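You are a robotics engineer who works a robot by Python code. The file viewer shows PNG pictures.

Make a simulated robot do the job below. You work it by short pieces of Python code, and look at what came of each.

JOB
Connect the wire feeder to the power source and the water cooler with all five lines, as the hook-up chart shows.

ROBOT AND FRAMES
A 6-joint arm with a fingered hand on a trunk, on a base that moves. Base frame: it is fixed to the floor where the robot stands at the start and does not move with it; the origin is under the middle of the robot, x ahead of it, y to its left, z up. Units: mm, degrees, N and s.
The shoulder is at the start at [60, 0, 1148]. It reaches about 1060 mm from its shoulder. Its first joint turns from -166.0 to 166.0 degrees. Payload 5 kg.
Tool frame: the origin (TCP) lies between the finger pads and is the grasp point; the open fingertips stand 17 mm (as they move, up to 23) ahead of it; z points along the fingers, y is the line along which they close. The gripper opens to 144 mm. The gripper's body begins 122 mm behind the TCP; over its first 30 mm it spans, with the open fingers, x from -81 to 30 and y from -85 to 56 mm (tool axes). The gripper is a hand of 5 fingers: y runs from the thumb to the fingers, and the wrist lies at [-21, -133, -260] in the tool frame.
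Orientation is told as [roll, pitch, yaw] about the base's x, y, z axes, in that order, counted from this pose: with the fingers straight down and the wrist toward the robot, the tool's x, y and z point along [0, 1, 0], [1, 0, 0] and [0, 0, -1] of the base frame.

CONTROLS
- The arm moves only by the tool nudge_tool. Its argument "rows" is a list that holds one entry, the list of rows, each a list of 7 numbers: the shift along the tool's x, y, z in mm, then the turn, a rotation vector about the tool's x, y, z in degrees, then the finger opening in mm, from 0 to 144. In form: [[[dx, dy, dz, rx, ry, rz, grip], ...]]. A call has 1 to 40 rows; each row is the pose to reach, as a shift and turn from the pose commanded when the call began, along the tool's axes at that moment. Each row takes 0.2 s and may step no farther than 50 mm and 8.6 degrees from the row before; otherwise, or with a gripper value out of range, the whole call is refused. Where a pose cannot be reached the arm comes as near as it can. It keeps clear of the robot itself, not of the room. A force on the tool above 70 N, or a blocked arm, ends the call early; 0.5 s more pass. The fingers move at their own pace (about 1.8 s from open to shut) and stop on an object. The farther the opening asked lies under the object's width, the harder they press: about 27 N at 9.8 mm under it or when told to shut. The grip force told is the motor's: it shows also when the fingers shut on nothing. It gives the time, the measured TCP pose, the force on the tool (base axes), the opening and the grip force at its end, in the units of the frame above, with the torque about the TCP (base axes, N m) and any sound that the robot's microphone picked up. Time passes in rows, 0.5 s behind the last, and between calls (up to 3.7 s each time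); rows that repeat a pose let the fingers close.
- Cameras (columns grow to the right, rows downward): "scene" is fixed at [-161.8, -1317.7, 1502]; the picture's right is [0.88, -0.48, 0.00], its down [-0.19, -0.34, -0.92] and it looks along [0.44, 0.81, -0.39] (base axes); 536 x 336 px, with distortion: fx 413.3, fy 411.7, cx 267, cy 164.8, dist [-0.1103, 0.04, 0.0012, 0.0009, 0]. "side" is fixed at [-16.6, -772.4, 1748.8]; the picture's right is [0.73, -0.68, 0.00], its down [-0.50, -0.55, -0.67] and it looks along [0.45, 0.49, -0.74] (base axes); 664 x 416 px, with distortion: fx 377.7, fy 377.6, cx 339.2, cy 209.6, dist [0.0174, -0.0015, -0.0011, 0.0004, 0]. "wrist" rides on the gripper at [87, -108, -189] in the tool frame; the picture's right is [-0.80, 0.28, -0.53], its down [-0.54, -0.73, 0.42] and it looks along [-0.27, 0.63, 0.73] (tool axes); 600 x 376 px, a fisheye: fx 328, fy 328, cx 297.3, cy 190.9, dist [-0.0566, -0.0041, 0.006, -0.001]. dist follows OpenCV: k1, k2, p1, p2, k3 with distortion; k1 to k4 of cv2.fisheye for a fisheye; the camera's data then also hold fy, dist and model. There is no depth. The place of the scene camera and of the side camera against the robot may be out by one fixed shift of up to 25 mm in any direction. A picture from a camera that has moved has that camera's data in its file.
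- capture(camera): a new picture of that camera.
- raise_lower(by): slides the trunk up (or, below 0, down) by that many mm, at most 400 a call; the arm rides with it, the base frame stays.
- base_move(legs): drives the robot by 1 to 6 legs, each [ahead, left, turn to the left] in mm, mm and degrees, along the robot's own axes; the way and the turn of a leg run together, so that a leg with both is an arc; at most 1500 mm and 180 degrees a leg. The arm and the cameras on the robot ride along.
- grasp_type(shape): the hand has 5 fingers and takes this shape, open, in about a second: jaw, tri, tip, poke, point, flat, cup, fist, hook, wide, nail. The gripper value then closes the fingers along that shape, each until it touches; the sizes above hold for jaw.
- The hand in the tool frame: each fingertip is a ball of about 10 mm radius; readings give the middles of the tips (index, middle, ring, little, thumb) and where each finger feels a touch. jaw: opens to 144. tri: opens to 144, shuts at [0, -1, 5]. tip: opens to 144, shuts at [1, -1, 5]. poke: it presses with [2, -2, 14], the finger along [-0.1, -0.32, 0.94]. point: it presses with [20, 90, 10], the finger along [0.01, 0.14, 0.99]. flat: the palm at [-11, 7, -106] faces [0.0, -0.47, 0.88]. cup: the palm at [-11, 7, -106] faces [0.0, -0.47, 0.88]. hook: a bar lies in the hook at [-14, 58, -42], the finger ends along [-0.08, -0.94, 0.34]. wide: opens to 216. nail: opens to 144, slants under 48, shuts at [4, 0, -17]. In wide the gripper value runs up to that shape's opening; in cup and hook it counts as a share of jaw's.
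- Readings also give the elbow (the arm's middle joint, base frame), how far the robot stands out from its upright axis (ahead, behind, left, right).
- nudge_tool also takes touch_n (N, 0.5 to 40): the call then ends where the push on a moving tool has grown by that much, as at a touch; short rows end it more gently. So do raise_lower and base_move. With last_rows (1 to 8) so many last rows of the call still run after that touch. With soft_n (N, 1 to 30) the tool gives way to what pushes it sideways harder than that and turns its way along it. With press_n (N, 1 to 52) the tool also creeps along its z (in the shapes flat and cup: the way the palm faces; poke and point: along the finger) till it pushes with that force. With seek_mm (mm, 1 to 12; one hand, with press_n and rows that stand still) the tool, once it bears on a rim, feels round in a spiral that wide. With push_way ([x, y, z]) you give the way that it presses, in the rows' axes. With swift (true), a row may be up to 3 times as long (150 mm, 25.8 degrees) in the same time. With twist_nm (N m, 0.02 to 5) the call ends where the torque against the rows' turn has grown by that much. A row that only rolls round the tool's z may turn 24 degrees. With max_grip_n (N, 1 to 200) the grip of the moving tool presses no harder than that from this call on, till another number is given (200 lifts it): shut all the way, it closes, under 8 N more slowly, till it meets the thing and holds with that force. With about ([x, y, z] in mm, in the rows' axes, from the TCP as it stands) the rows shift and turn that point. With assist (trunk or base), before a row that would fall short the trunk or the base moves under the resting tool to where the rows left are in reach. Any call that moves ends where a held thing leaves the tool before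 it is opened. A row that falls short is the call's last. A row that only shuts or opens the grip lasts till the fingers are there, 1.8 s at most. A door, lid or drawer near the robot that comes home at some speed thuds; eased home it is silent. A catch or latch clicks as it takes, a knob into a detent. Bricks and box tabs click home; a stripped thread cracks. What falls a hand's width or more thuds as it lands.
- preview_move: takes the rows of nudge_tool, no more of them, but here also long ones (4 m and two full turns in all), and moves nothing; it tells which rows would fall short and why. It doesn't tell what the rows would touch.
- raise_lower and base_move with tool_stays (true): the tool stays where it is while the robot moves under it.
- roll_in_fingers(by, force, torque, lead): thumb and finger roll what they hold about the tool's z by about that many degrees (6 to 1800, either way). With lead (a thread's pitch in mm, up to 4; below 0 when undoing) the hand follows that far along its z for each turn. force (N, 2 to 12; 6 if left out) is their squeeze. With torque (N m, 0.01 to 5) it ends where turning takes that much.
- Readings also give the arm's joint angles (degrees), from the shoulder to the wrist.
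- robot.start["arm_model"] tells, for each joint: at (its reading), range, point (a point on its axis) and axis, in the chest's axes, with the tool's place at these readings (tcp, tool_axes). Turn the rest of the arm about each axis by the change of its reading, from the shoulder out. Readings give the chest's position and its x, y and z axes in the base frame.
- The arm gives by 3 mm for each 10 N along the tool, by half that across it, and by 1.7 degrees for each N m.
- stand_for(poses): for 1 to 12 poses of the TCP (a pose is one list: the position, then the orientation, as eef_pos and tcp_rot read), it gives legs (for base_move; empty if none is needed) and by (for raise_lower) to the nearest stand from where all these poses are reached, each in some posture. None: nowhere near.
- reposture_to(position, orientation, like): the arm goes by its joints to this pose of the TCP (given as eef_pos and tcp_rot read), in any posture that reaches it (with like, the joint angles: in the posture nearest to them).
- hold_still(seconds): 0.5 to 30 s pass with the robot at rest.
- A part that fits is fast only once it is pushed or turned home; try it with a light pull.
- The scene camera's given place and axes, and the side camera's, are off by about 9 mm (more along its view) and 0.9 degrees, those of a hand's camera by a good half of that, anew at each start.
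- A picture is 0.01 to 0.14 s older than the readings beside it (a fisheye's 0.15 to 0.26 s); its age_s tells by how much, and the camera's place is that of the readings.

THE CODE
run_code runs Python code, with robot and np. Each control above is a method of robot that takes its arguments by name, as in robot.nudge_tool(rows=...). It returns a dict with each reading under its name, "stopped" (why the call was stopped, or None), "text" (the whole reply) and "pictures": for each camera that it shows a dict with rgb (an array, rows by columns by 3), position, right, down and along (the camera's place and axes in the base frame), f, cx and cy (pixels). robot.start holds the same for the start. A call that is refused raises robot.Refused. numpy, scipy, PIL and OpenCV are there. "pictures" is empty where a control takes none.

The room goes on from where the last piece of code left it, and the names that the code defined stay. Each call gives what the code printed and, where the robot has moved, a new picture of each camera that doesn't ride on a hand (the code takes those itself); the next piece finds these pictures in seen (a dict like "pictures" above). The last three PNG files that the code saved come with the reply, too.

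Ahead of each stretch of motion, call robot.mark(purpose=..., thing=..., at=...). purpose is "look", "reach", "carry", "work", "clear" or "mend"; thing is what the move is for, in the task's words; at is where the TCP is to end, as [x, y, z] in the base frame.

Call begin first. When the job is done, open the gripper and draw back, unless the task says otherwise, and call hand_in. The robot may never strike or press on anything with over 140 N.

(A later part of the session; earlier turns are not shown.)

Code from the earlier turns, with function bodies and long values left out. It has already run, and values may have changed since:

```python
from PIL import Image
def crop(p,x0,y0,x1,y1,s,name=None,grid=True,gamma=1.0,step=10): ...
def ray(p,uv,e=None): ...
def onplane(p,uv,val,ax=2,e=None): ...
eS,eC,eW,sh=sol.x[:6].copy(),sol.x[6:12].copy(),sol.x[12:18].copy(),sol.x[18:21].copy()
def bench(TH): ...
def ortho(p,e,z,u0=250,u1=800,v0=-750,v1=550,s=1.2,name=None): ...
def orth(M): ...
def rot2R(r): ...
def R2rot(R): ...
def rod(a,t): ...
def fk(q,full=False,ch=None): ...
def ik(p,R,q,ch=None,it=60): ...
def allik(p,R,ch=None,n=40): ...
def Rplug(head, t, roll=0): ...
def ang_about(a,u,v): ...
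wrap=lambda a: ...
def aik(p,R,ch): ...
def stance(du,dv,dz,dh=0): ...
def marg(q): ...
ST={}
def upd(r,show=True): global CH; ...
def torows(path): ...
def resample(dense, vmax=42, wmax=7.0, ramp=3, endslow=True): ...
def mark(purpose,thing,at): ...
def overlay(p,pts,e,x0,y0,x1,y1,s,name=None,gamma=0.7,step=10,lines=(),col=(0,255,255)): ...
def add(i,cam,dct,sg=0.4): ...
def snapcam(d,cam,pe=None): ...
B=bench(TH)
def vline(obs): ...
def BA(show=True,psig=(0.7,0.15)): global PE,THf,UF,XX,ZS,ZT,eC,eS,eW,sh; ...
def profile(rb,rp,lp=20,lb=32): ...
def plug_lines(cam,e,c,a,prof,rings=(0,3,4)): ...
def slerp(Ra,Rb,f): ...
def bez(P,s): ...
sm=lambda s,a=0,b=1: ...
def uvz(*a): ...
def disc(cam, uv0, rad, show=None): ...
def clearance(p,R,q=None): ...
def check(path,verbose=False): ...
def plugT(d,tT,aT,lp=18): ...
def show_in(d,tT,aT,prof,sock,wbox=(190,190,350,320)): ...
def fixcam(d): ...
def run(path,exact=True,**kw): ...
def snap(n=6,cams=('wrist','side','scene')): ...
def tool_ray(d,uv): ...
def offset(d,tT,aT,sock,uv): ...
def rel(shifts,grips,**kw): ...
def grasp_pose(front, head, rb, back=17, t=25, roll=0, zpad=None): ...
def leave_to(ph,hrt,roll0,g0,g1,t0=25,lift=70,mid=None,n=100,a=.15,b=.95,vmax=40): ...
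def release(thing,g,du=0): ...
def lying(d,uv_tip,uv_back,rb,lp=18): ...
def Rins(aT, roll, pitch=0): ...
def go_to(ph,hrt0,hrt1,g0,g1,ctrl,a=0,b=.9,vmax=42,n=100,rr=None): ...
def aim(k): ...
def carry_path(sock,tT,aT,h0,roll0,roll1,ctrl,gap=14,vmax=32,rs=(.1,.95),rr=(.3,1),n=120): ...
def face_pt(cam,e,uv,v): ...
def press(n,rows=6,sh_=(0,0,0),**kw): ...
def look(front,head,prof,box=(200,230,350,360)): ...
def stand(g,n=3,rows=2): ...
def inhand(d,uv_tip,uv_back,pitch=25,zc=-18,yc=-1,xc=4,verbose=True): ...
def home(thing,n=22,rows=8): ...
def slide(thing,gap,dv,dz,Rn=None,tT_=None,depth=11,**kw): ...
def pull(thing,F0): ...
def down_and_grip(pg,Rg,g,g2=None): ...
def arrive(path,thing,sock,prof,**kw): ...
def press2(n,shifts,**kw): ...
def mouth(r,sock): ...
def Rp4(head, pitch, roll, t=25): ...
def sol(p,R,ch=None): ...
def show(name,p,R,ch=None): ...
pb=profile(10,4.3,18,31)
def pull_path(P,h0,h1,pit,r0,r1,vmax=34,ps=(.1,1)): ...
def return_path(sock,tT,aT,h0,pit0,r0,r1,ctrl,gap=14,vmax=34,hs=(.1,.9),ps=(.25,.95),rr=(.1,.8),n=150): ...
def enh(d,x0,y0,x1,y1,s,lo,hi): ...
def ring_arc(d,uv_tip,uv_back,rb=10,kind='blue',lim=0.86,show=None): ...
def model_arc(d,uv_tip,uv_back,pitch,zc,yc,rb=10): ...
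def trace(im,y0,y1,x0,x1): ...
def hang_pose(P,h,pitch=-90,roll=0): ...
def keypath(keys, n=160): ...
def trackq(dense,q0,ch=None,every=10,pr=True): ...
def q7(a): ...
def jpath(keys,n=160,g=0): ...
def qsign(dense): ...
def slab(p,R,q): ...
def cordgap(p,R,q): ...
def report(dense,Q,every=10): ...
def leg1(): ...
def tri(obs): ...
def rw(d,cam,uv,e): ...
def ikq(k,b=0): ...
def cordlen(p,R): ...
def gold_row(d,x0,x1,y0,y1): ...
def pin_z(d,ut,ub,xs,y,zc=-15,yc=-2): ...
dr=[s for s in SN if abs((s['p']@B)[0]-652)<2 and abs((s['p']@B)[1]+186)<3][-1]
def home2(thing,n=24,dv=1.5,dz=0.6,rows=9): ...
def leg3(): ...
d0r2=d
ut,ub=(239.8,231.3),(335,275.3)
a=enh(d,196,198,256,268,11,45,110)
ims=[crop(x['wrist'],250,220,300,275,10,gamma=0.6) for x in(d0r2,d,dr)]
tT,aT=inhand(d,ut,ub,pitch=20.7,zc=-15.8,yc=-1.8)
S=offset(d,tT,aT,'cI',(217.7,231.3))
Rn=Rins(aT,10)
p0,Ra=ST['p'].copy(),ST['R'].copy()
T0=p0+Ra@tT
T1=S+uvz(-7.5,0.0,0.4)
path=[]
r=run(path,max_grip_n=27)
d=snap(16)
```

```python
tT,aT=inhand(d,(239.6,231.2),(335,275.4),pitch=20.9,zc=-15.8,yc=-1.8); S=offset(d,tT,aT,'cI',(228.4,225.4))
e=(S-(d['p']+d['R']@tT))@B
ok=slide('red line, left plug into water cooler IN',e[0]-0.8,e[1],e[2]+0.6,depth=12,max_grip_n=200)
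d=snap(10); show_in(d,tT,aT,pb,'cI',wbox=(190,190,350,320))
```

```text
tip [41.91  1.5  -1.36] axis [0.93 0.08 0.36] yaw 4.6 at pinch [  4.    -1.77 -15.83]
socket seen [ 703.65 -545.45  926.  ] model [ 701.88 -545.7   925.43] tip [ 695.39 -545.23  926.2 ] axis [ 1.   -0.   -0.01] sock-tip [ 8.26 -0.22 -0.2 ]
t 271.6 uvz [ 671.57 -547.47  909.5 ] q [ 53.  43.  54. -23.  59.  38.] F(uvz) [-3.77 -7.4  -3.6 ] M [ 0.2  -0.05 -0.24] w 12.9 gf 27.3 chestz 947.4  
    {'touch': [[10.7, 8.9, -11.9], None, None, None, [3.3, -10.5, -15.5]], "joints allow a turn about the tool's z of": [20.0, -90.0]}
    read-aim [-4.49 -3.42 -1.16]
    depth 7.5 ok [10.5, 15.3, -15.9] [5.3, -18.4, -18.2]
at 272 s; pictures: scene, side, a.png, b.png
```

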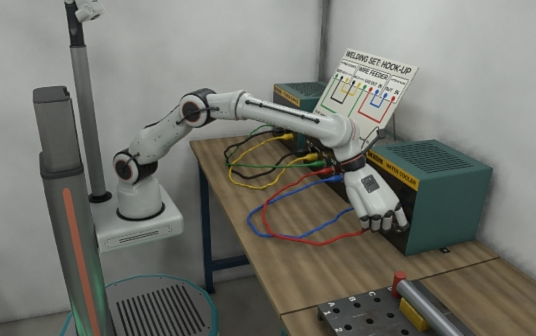

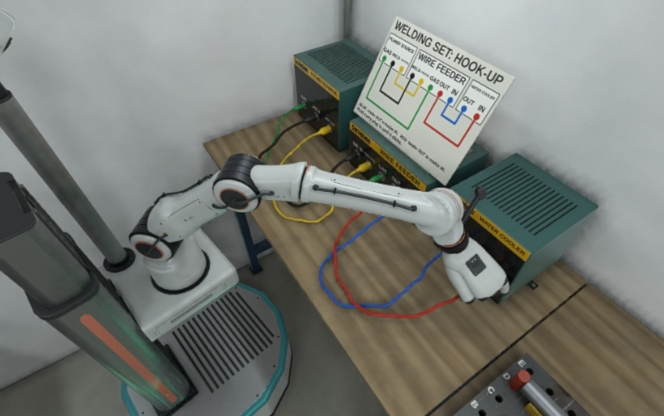

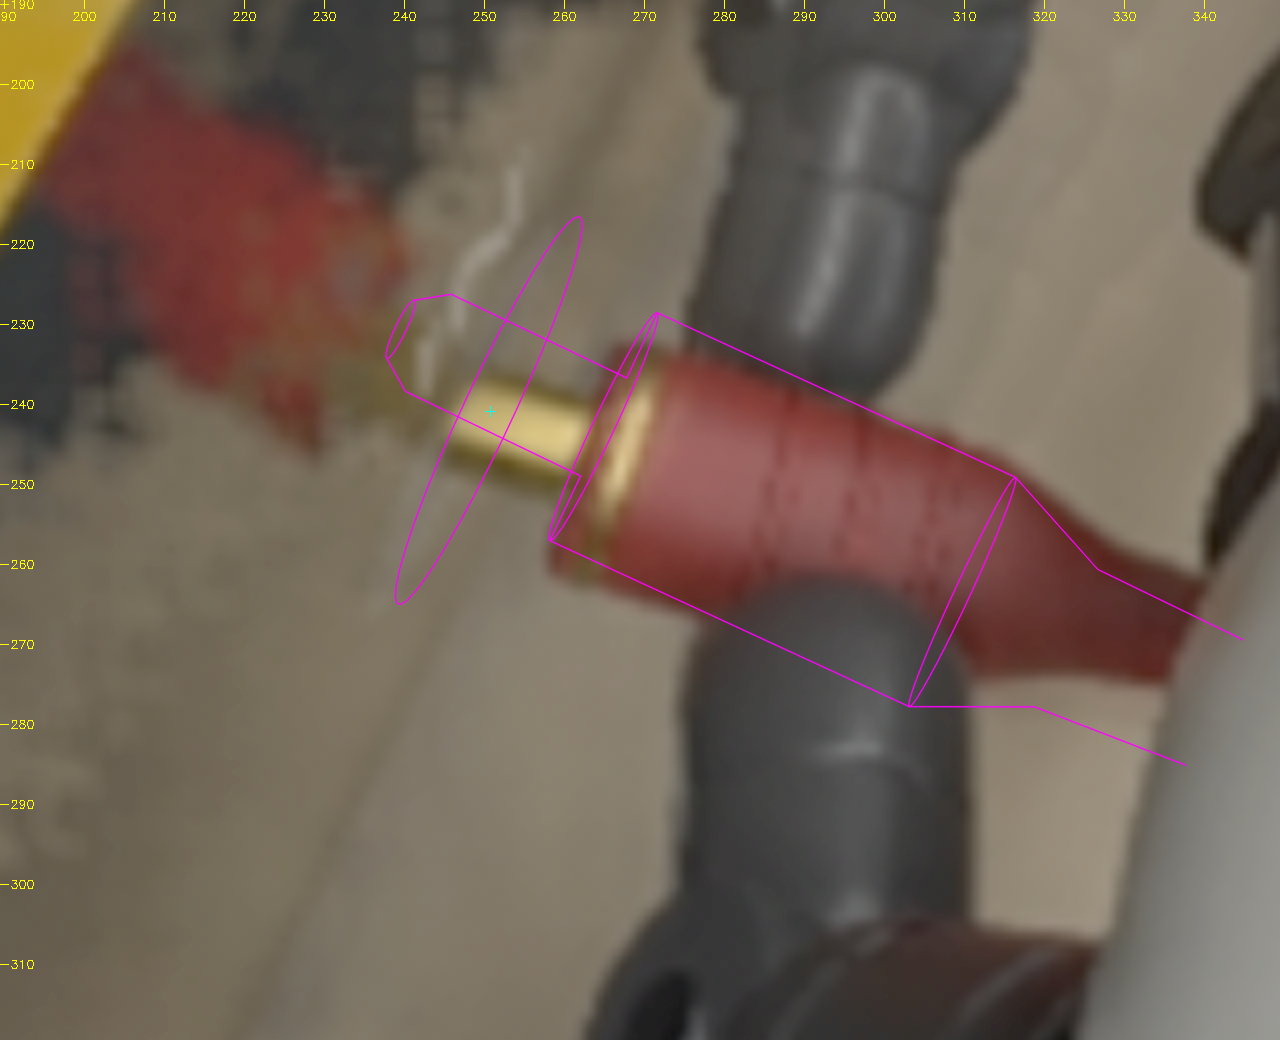

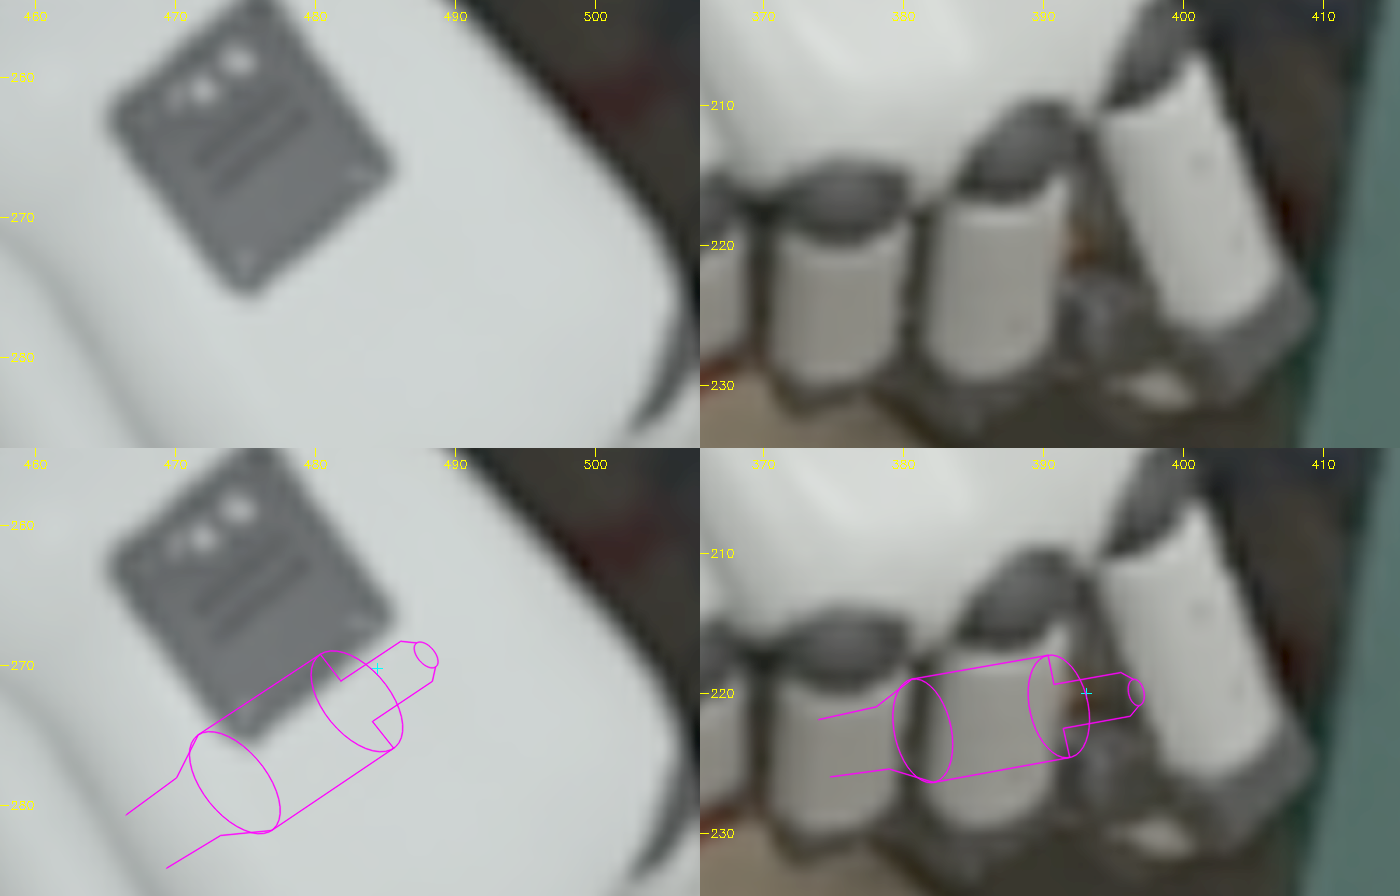

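```python
mark('mend','red line, left plug: ease the pinch so it straightens',ST['p']+uvz(3,3,1))
r=rel([(-1,0,0)]*3,[0]*3,max_grip_n=8); print(r['fingertips'][0],r['fingertips'][4])
d=snap(10); show_in(d,tT,aT,pb,'cI',wbox=(190,190,350,320))
```

```text
t 273.8 uvz [ 672.34 -544.71  910.5 ] q [ 53.  43.  54. -23.  59.  38.] F(uvz) [ 0.03 -0.2   0.6 ] M [ 0.03 -0.01 -0.01] w 14.2 gf 3.4 chestz 947.5  
    {'mean force': [0.05, -0.38, 1.14], 'touch': [[3.8, 8.5, -13.6], None, None, None, [1.9, -11.4, -13.6]], "joints allow a turn about the tool's z of": [20.0, -90.0]}
    moved [-0.11  2.43  0.87]
[4.4, 14.7, -17.0] [3.8, -20.3, -17.9]
at 274 s; pictures: scene, side, a.png, b.png
```

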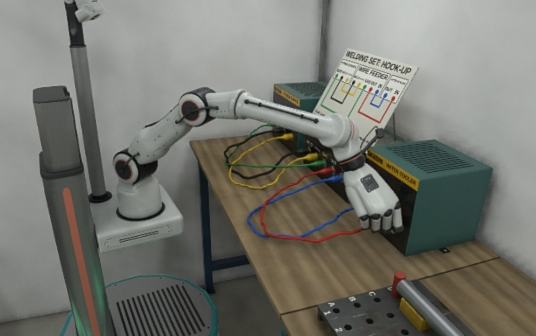

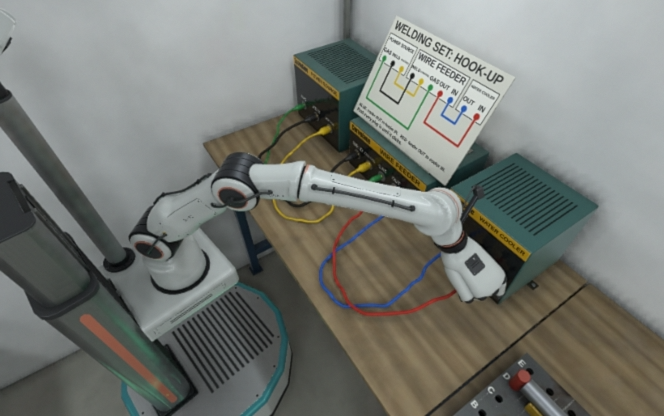

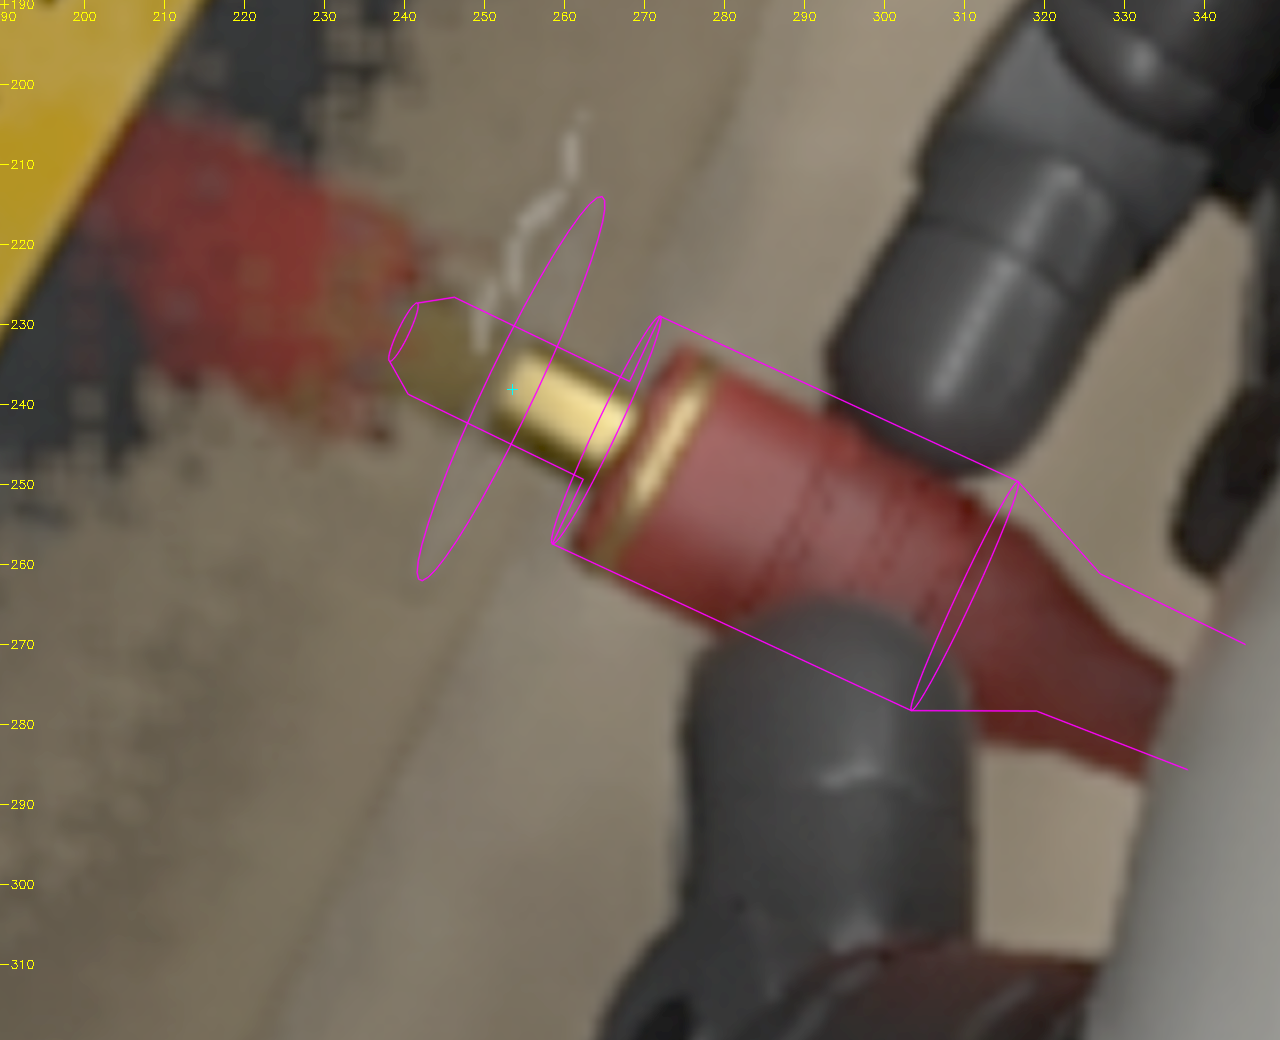

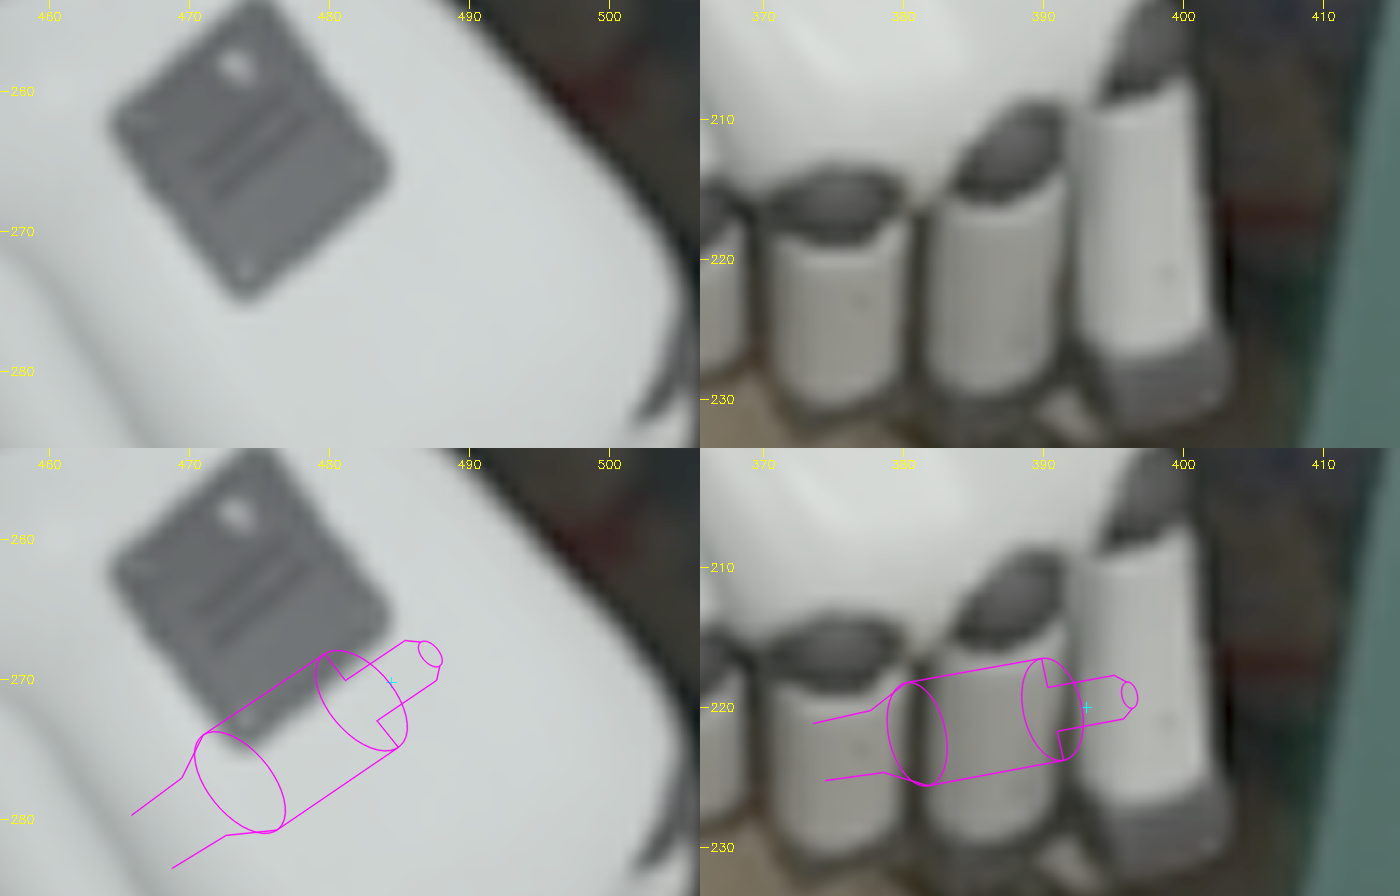

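```python
mark('work','red line, left plug into water cooler IN',ST['p']+uvz(3,0,0.6))
r=rel([(0,0,0.3),(1.5,0,0.6),(3,0,0.6)],[0]*3,max_grip_n=22); print(r['fingertips'][0],r['fingertips'][4])
d=snap(8); overlay(d['wrist'],d['p']+d['tips']@d['R'].T,eW,220,200,360,320,8,'a.png',gamma=0.6);
```

```text
t 274.8 uvz [ 674.93 -546.32  911.5 ] q [ 53.  43.  54. -23.  59.  38.] F(uvz) [-5.42 -1.59  0.8 ] M [ 0.03 -0.1  -0.02] w 12.5 gf 22.2 chestz 947.5  
    {'touch': [[0.1, 8.3, -9.7], None, None, None, [0.1, -11.5, -10.1]], "joints allow a turn about the tool's z of": [20.0, -90.0]}
    moved [ 2.09 -1.89  1.1 ]
[4.8, 15.3, -16.6] [2.6, -18.6, -18.1]
at 275 s; pictures: scene, side, a.png
```

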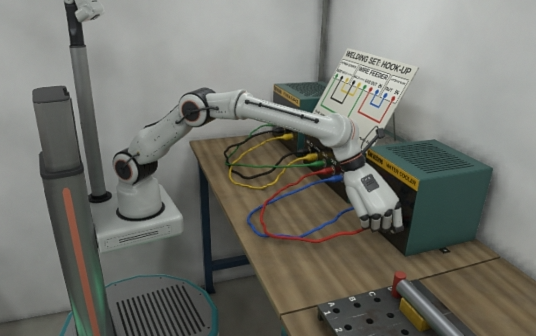

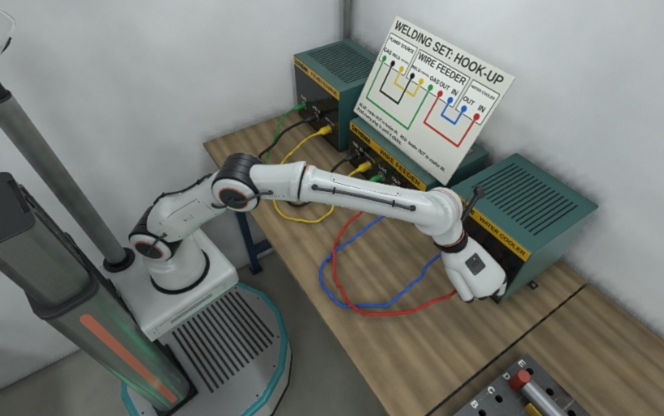

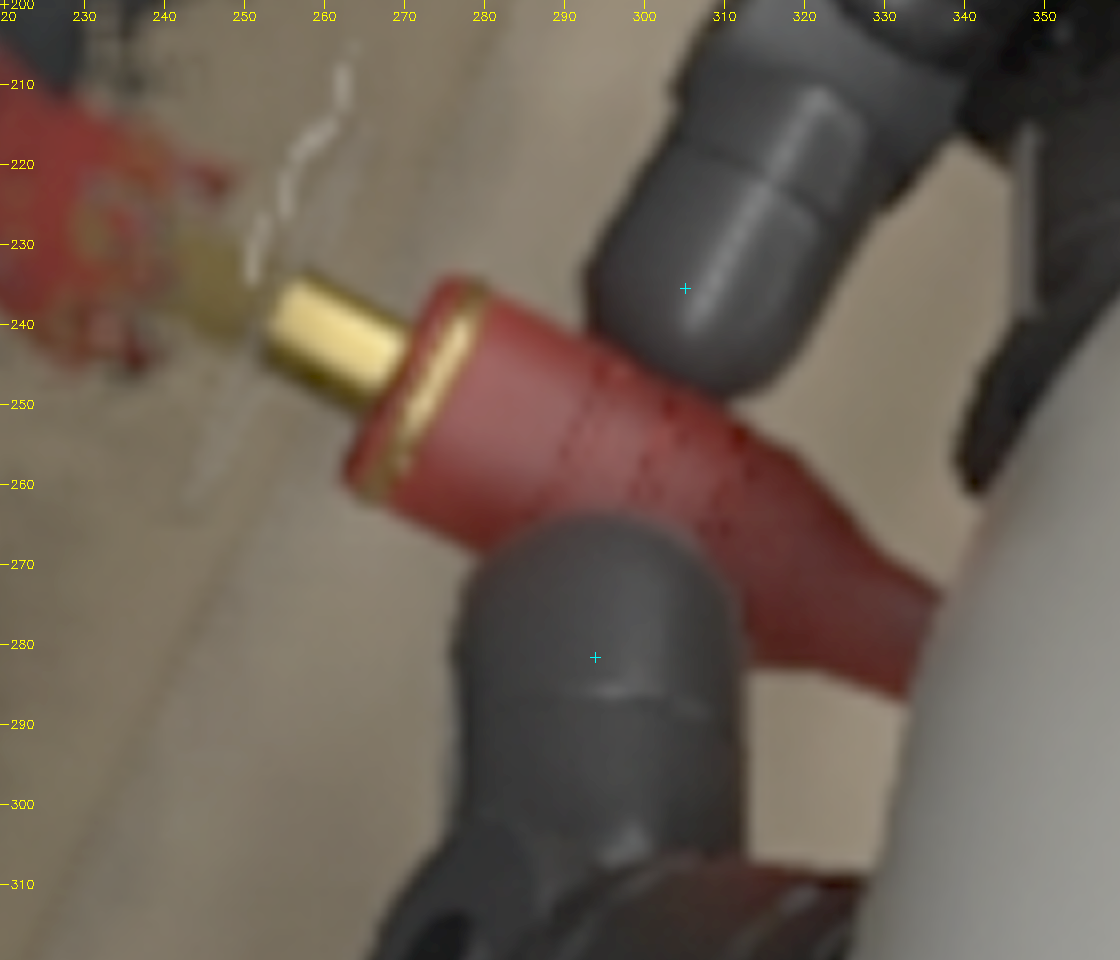

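```python
mark('work','red line, left plug: press home in water cooler IN',ST['p']+uvz(11,0.8,0.4))
r=press2(23,[(0,1.0*min(1,(i+1)/5),0.4*min(1,(i+1)/5)) for i in range(11)]); d=snap(); a=crop(d['wrist'],230,205,350,295,6,gamma=0.6); b=a
if 'heard' in r:
    F0=-(np.array(r['ft_force'])@B)[0]; r=pull('red line, left plug',F0+3); d=snap(); b=crop(d['wrist'],230,205,350,295,6,gamma=0.6)
Image.fromarray(np.hstack([a,b])).save('a.png')
```

```text
t 277.2 uvz [ 688.2  -545.69  913.3 ] q [ 52.  46.  49. -24.  61.  38.] F(uvz) [-16.82   0.01   1.7 ] M [-0.   -0.17 -0.08] w 13.0 gf 21.8 chestz 948.0  
    {'mean force': [-16.23, 2.93, 2.44], 'touch': [[2.0, 8.2, -11.3], None, None, None, [-1.1, -10.6, -13.3]], "joints allow a turn about the tool's z of": [20.0, -90.0]}
    moved [13.41  0.07  2.12] [4.8, 15.3, -16.6] [0.9, -18.2, -19.3]
at 277 s; pictures: scene, side, a.png
```

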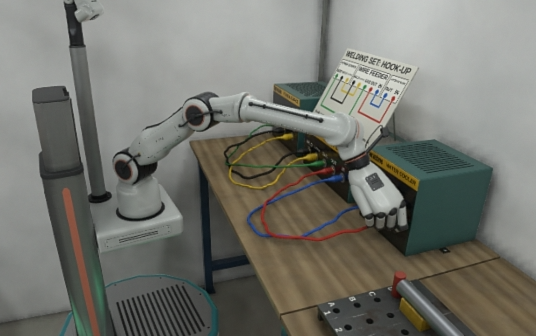

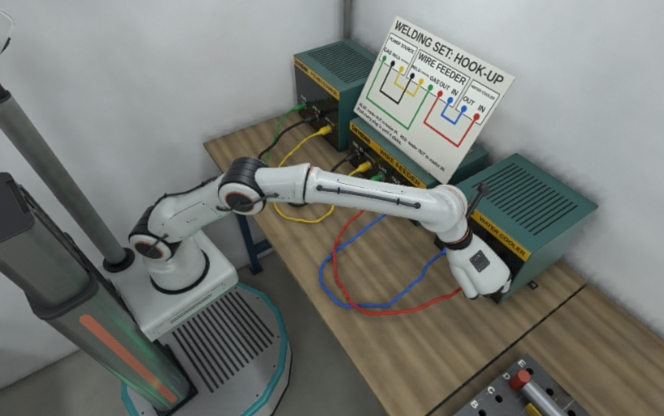

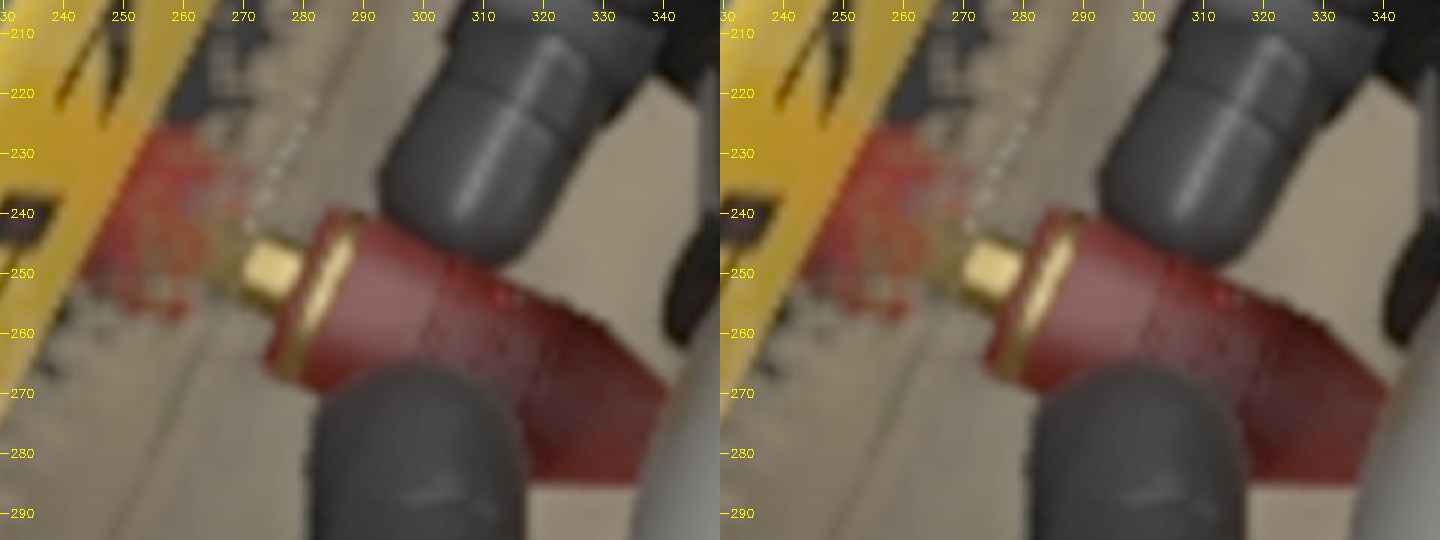

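```python
mark('mend','red line, left plug: grip anew behind its shoulder',ST['p']+uvz(-30,0,0))
r=rel([(-4,0,0),(-8.5,0,0),(-8.5,0,0)],[0,0,27])
d=snap(8); print(ST['p']@B)
c=uvz(696.8,-545.5,925.7); overlay(d['wrist'],d['p']+d['tips']@d['R'].T,eW,220,200,360,320,8,'b.png',lines=plug_lines(d['wrist'],eW,c,B[:,0],pb),gamma=0.6)
Rg=Rplug(-1,25,10); pg=uvz(655,-545.2,924.6)-Rg@np.array([3.5,-1.5,-16.3])
p0,Ra=ST['p'].copy(),ST['R'].copy(); print(((pg-p0)@B).round(1))
path=[(p0+(pg-p0)*f,slerp(Ra,Rg,f),g) for f,g in((.3,27),(.75,27),(1,24),(1,20))]+[(pg,Rg,0)]*3
r=run(path,exact=False,max_grip_n=18); print(r['fingertips'][0],r['fingertips'][4])
d=snap(8); overlay(d['wrist'],d['p']+d['tips']@d['R'].T,eW,200,190,360,320,7,'a.png',lines=plug_lines(d['wrist'],eW,c,B[:,0],pb),gamma=0.6);
```

```text
t 279.1 uvz [ 684.61 -542.93  910.9 ] q [ 52.  45.  51. -24.  60.  38.] F(uvz) [-0.64  0.81 -0.3 ] M [ 0.02  0.02 -0.01] w 27.8 gf 0.0 chestz 948.6  
    {"joints allow a turn about the tool's z of": [20.0, -90.0]}
    moved [-4.03  2.52 -2.08]
[ 685.39 -543.02  911.24]
[-26.7  -0.9  -2.9]
t 282.2 uvz [ 658.17 -544.78  908.2 ] q [ 53.  38.  64. -23.  51.  49.] F(uvz) [-2.86  0.14 -0.5 ] M [ 0.05  0.03 -0.07] w 6.8 gf 18.1 chestz 948.6  
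    {'mean force': [-0.68, -0.04, 0.01], 'touch': [[8.6, 6.0, -14.1], None, None, None, [5.9, -8.0, -13.9]], "joints allow a turn about the tool's z of": [30.0, -30.0]}
    read-aim [-0.57 -0.86 -0.13]
[6.6, 11.7, -16.0] [3.0, -15.1, -18.5]
at 282 s; pictures: scene, side, b.png, a.png
```

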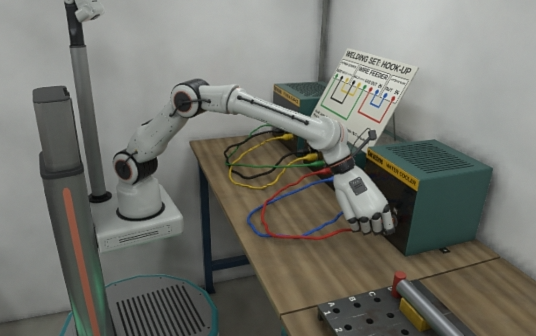

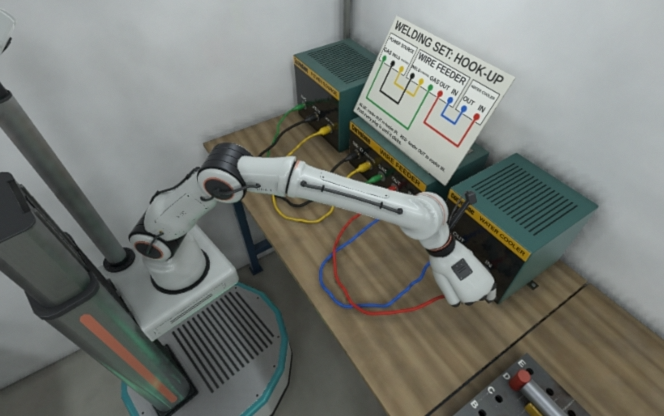

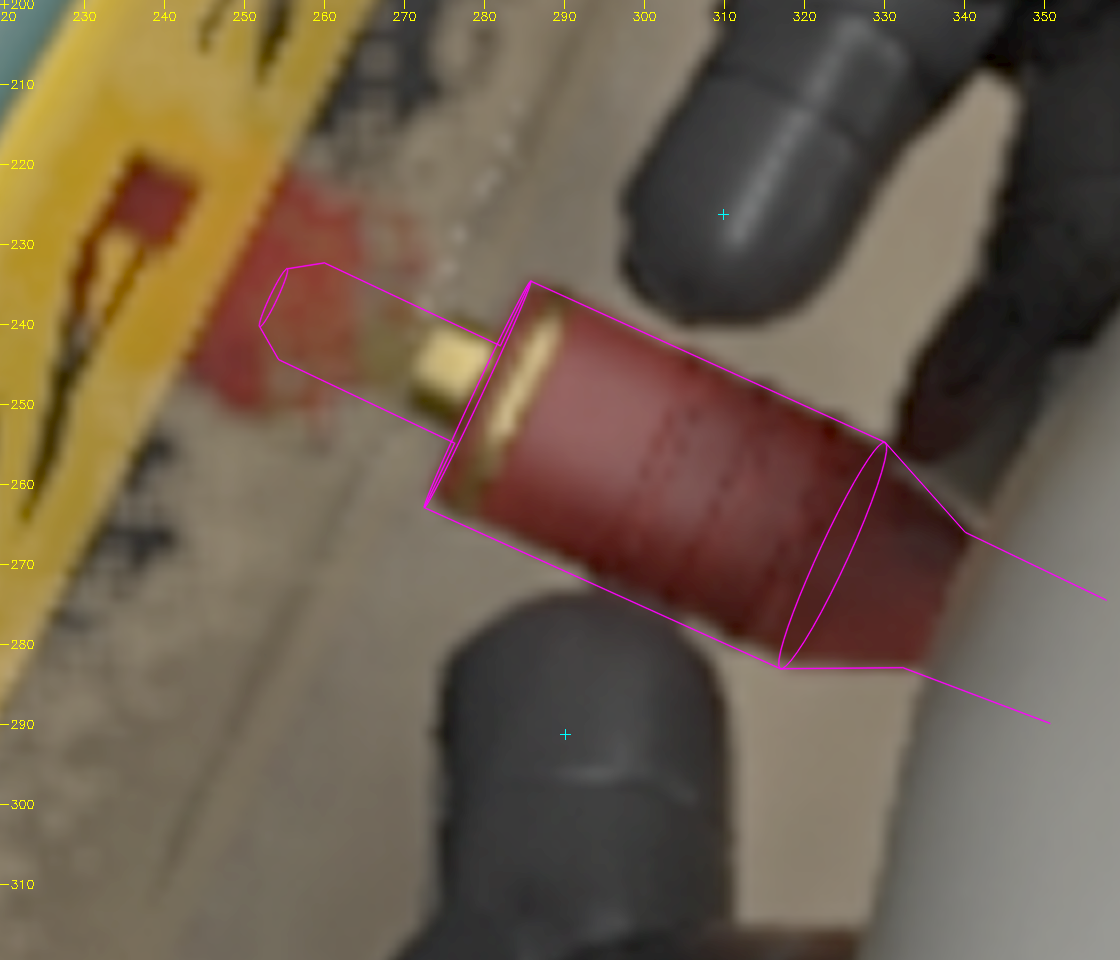

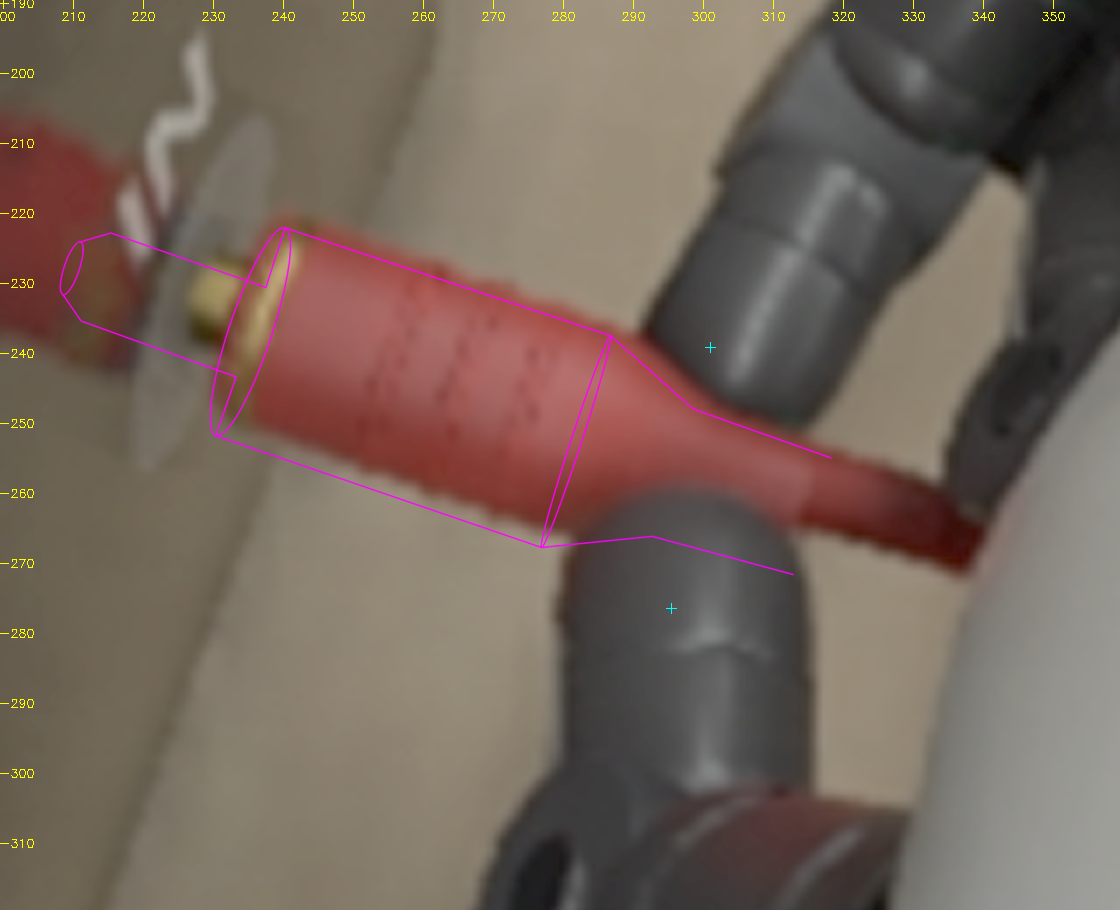

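```python
mark('work','red line, left plug: press home in water cooler IN',ST['p']+uvz(8,1,0.5))
r=press2(25,[(0,1.2*min(1,(i+1)/5),0.5*min(1,(i+1)/5)) for i in range(10)]); d=snap(); a=crop(d['wrist'],210,200,330,290,6,gamma=0.6); b=a
if 'heard' in r:
    F0=-(np.array(r['ft_force'])@B)[0]; r=pull('red line, left plug',F0+3); d=snap(); b=crop(d['wrist'],210,200,330,290,6,gamma=0.6)
Image.fromarray(np.hstack([a,b])).save('a.png')
```

```text
t 284.3 uvz [ 665.2  -545.67  908.3 ] q [ 53.  39.  62. -23.  52.  49.] F(uvz) [-24.2    2.46  -0.5 ] M [ 0.04 -0.33 -0.1 ] w 7.4 gf 18.1 chestz 946.7  
    {'mean force': [-21.35, 5.62, 0.13], 'touch': [[6.8, 6.2, -15.6], None, None, None, [4.5, -8.7, -13.0]], "joints allow a turn about the tool's z of": [30.0, -30.0], 'heard': 'snap'}
    moved [ 7.1  -1.    0.55] [5.5, 12.5, -17.7] [-0.2, -14.7, -18.6]
t 285.2 uvz [ 662.53 -542.96  908.8 ] q [ 53.  38.  64. -23.  51.  49.] F(uvz) [ 3.69 -1.53 -0.3 ] M [0.02 0.08 0.03] w 7.0 gf 17.6 chestz 947.3  
    {'touch': [[6.8, 4.8, -16.1], None, None, None, [6.3, -7.1, -14.5]], "joints allow a turn about the tool's z of": [30.0, -30.0]}
    moved [-3.31  2.52  0.71]
at 285 s; pictures: scene, side, a.png
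```

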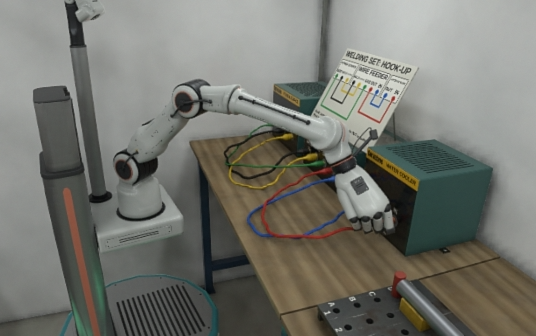

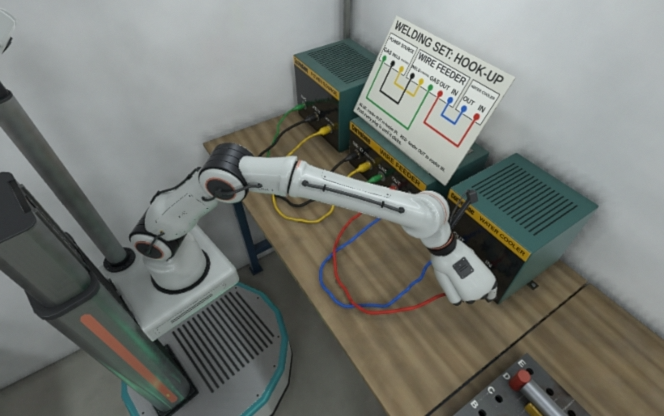

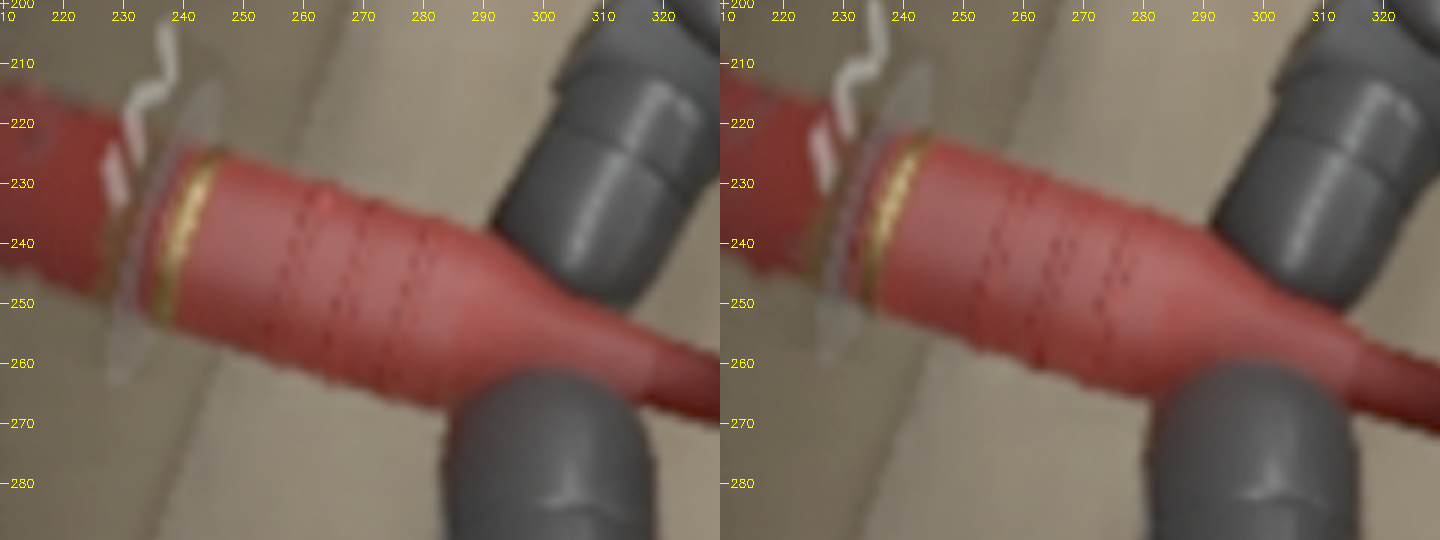

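```python
mark('work','red line, left plug: light pull',ST['p']+uvz(-1,0,0))
r=rel([(-1.5,0,0),(-2.5,0,0)],[0,0]); d=snap(); crop(d['wrist'],210,200,330,290,6,'c.png',gamma=0.6)
r=release('red line, left plug',28)
p0,Ra=ST['p'].copy(),ST['R'].copy(); up=-Rplug(0,0,10)[:,2]; pe=uvz(400,-560,1040); Re=Rplug(0,25,10)
dense=[(bez([p0,p0+up*80+uvz(-15,0,0),uvz(520,-560,1040),pe],s),slerp(Ra,Re,sm(s)),28+72*sm(s,.25,.9)) for s in np.linspace(0,1,80)]
path=resample(dense,vmax=40); check(path); t=robot.preview_move(rows=[torows(path)])['text']; assert t.startswith('every'),t
mark('clear','hand away from the lines',pe); r=run(path,exact=False,max_grip_n=200)
d=snap(16); crop(d['side'],270,85,520,300,6,'a.png',gamma=0.6,grid=False); crop(d['scene'],240,105,430,245,8,'b.png',gamma=0.6,grid=False);
```

```text
t 285.8 uvz [ 661.4  -542.23  907.6 ] q [ 53.  38.  64. -23.  51.  49.] F(uvz) [ 9.66 -2.08  0.9 ] M [0.08 0.17 0.06] w 6.5 gf 18.5 chestz 947.3  
    {'touch': [[6.3, 5.0, -16.8], None, None, None, [7.3, -7.2, -14.8]], "joints allow a turn about the tool's z of": [30.0, -30.0]}
    moved [-1.27  0.57 -0.92]
t 288.1 uvz [ 661.47 -542.02  908.  ] q [ 53.  38.  64. -23.  51.  49.] F(uvz) [ 0.39 -0.54  0.2 ] M [ 0.02  0.01 -0.02] w 28.9 gf 0.1 chestz 946.9  
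    {'mean force': [0.44, -0.26, -0.07], "joints allow a turn about the tool's z of": [30.0, -30.0]}
    moved [0.21 0.1  0.55]
rows 11 ik err 0.0 margin 60 maxstep 4 end q [76. 11. 84. -7. 59. 15.] {'cooler': 37, 'table': 69}
t 290.8 uvz [ 394.79 -559.88 1038.9 ] q [76. 11. 85. -6. 58. 15.] F(uvz) [-0.38 -0.77 -0.6 ] M [0.04 0.02 0.  ] w 100.9 gf 0.1 chestz 946.5  
    {"joints allow a turn about the tool's z of": [70.0, -130.0]}
    read-aim [-5.21  0.12 -1.1 ]
at 291 s; pictures: scene, side, c.png, a.png, b.png
```

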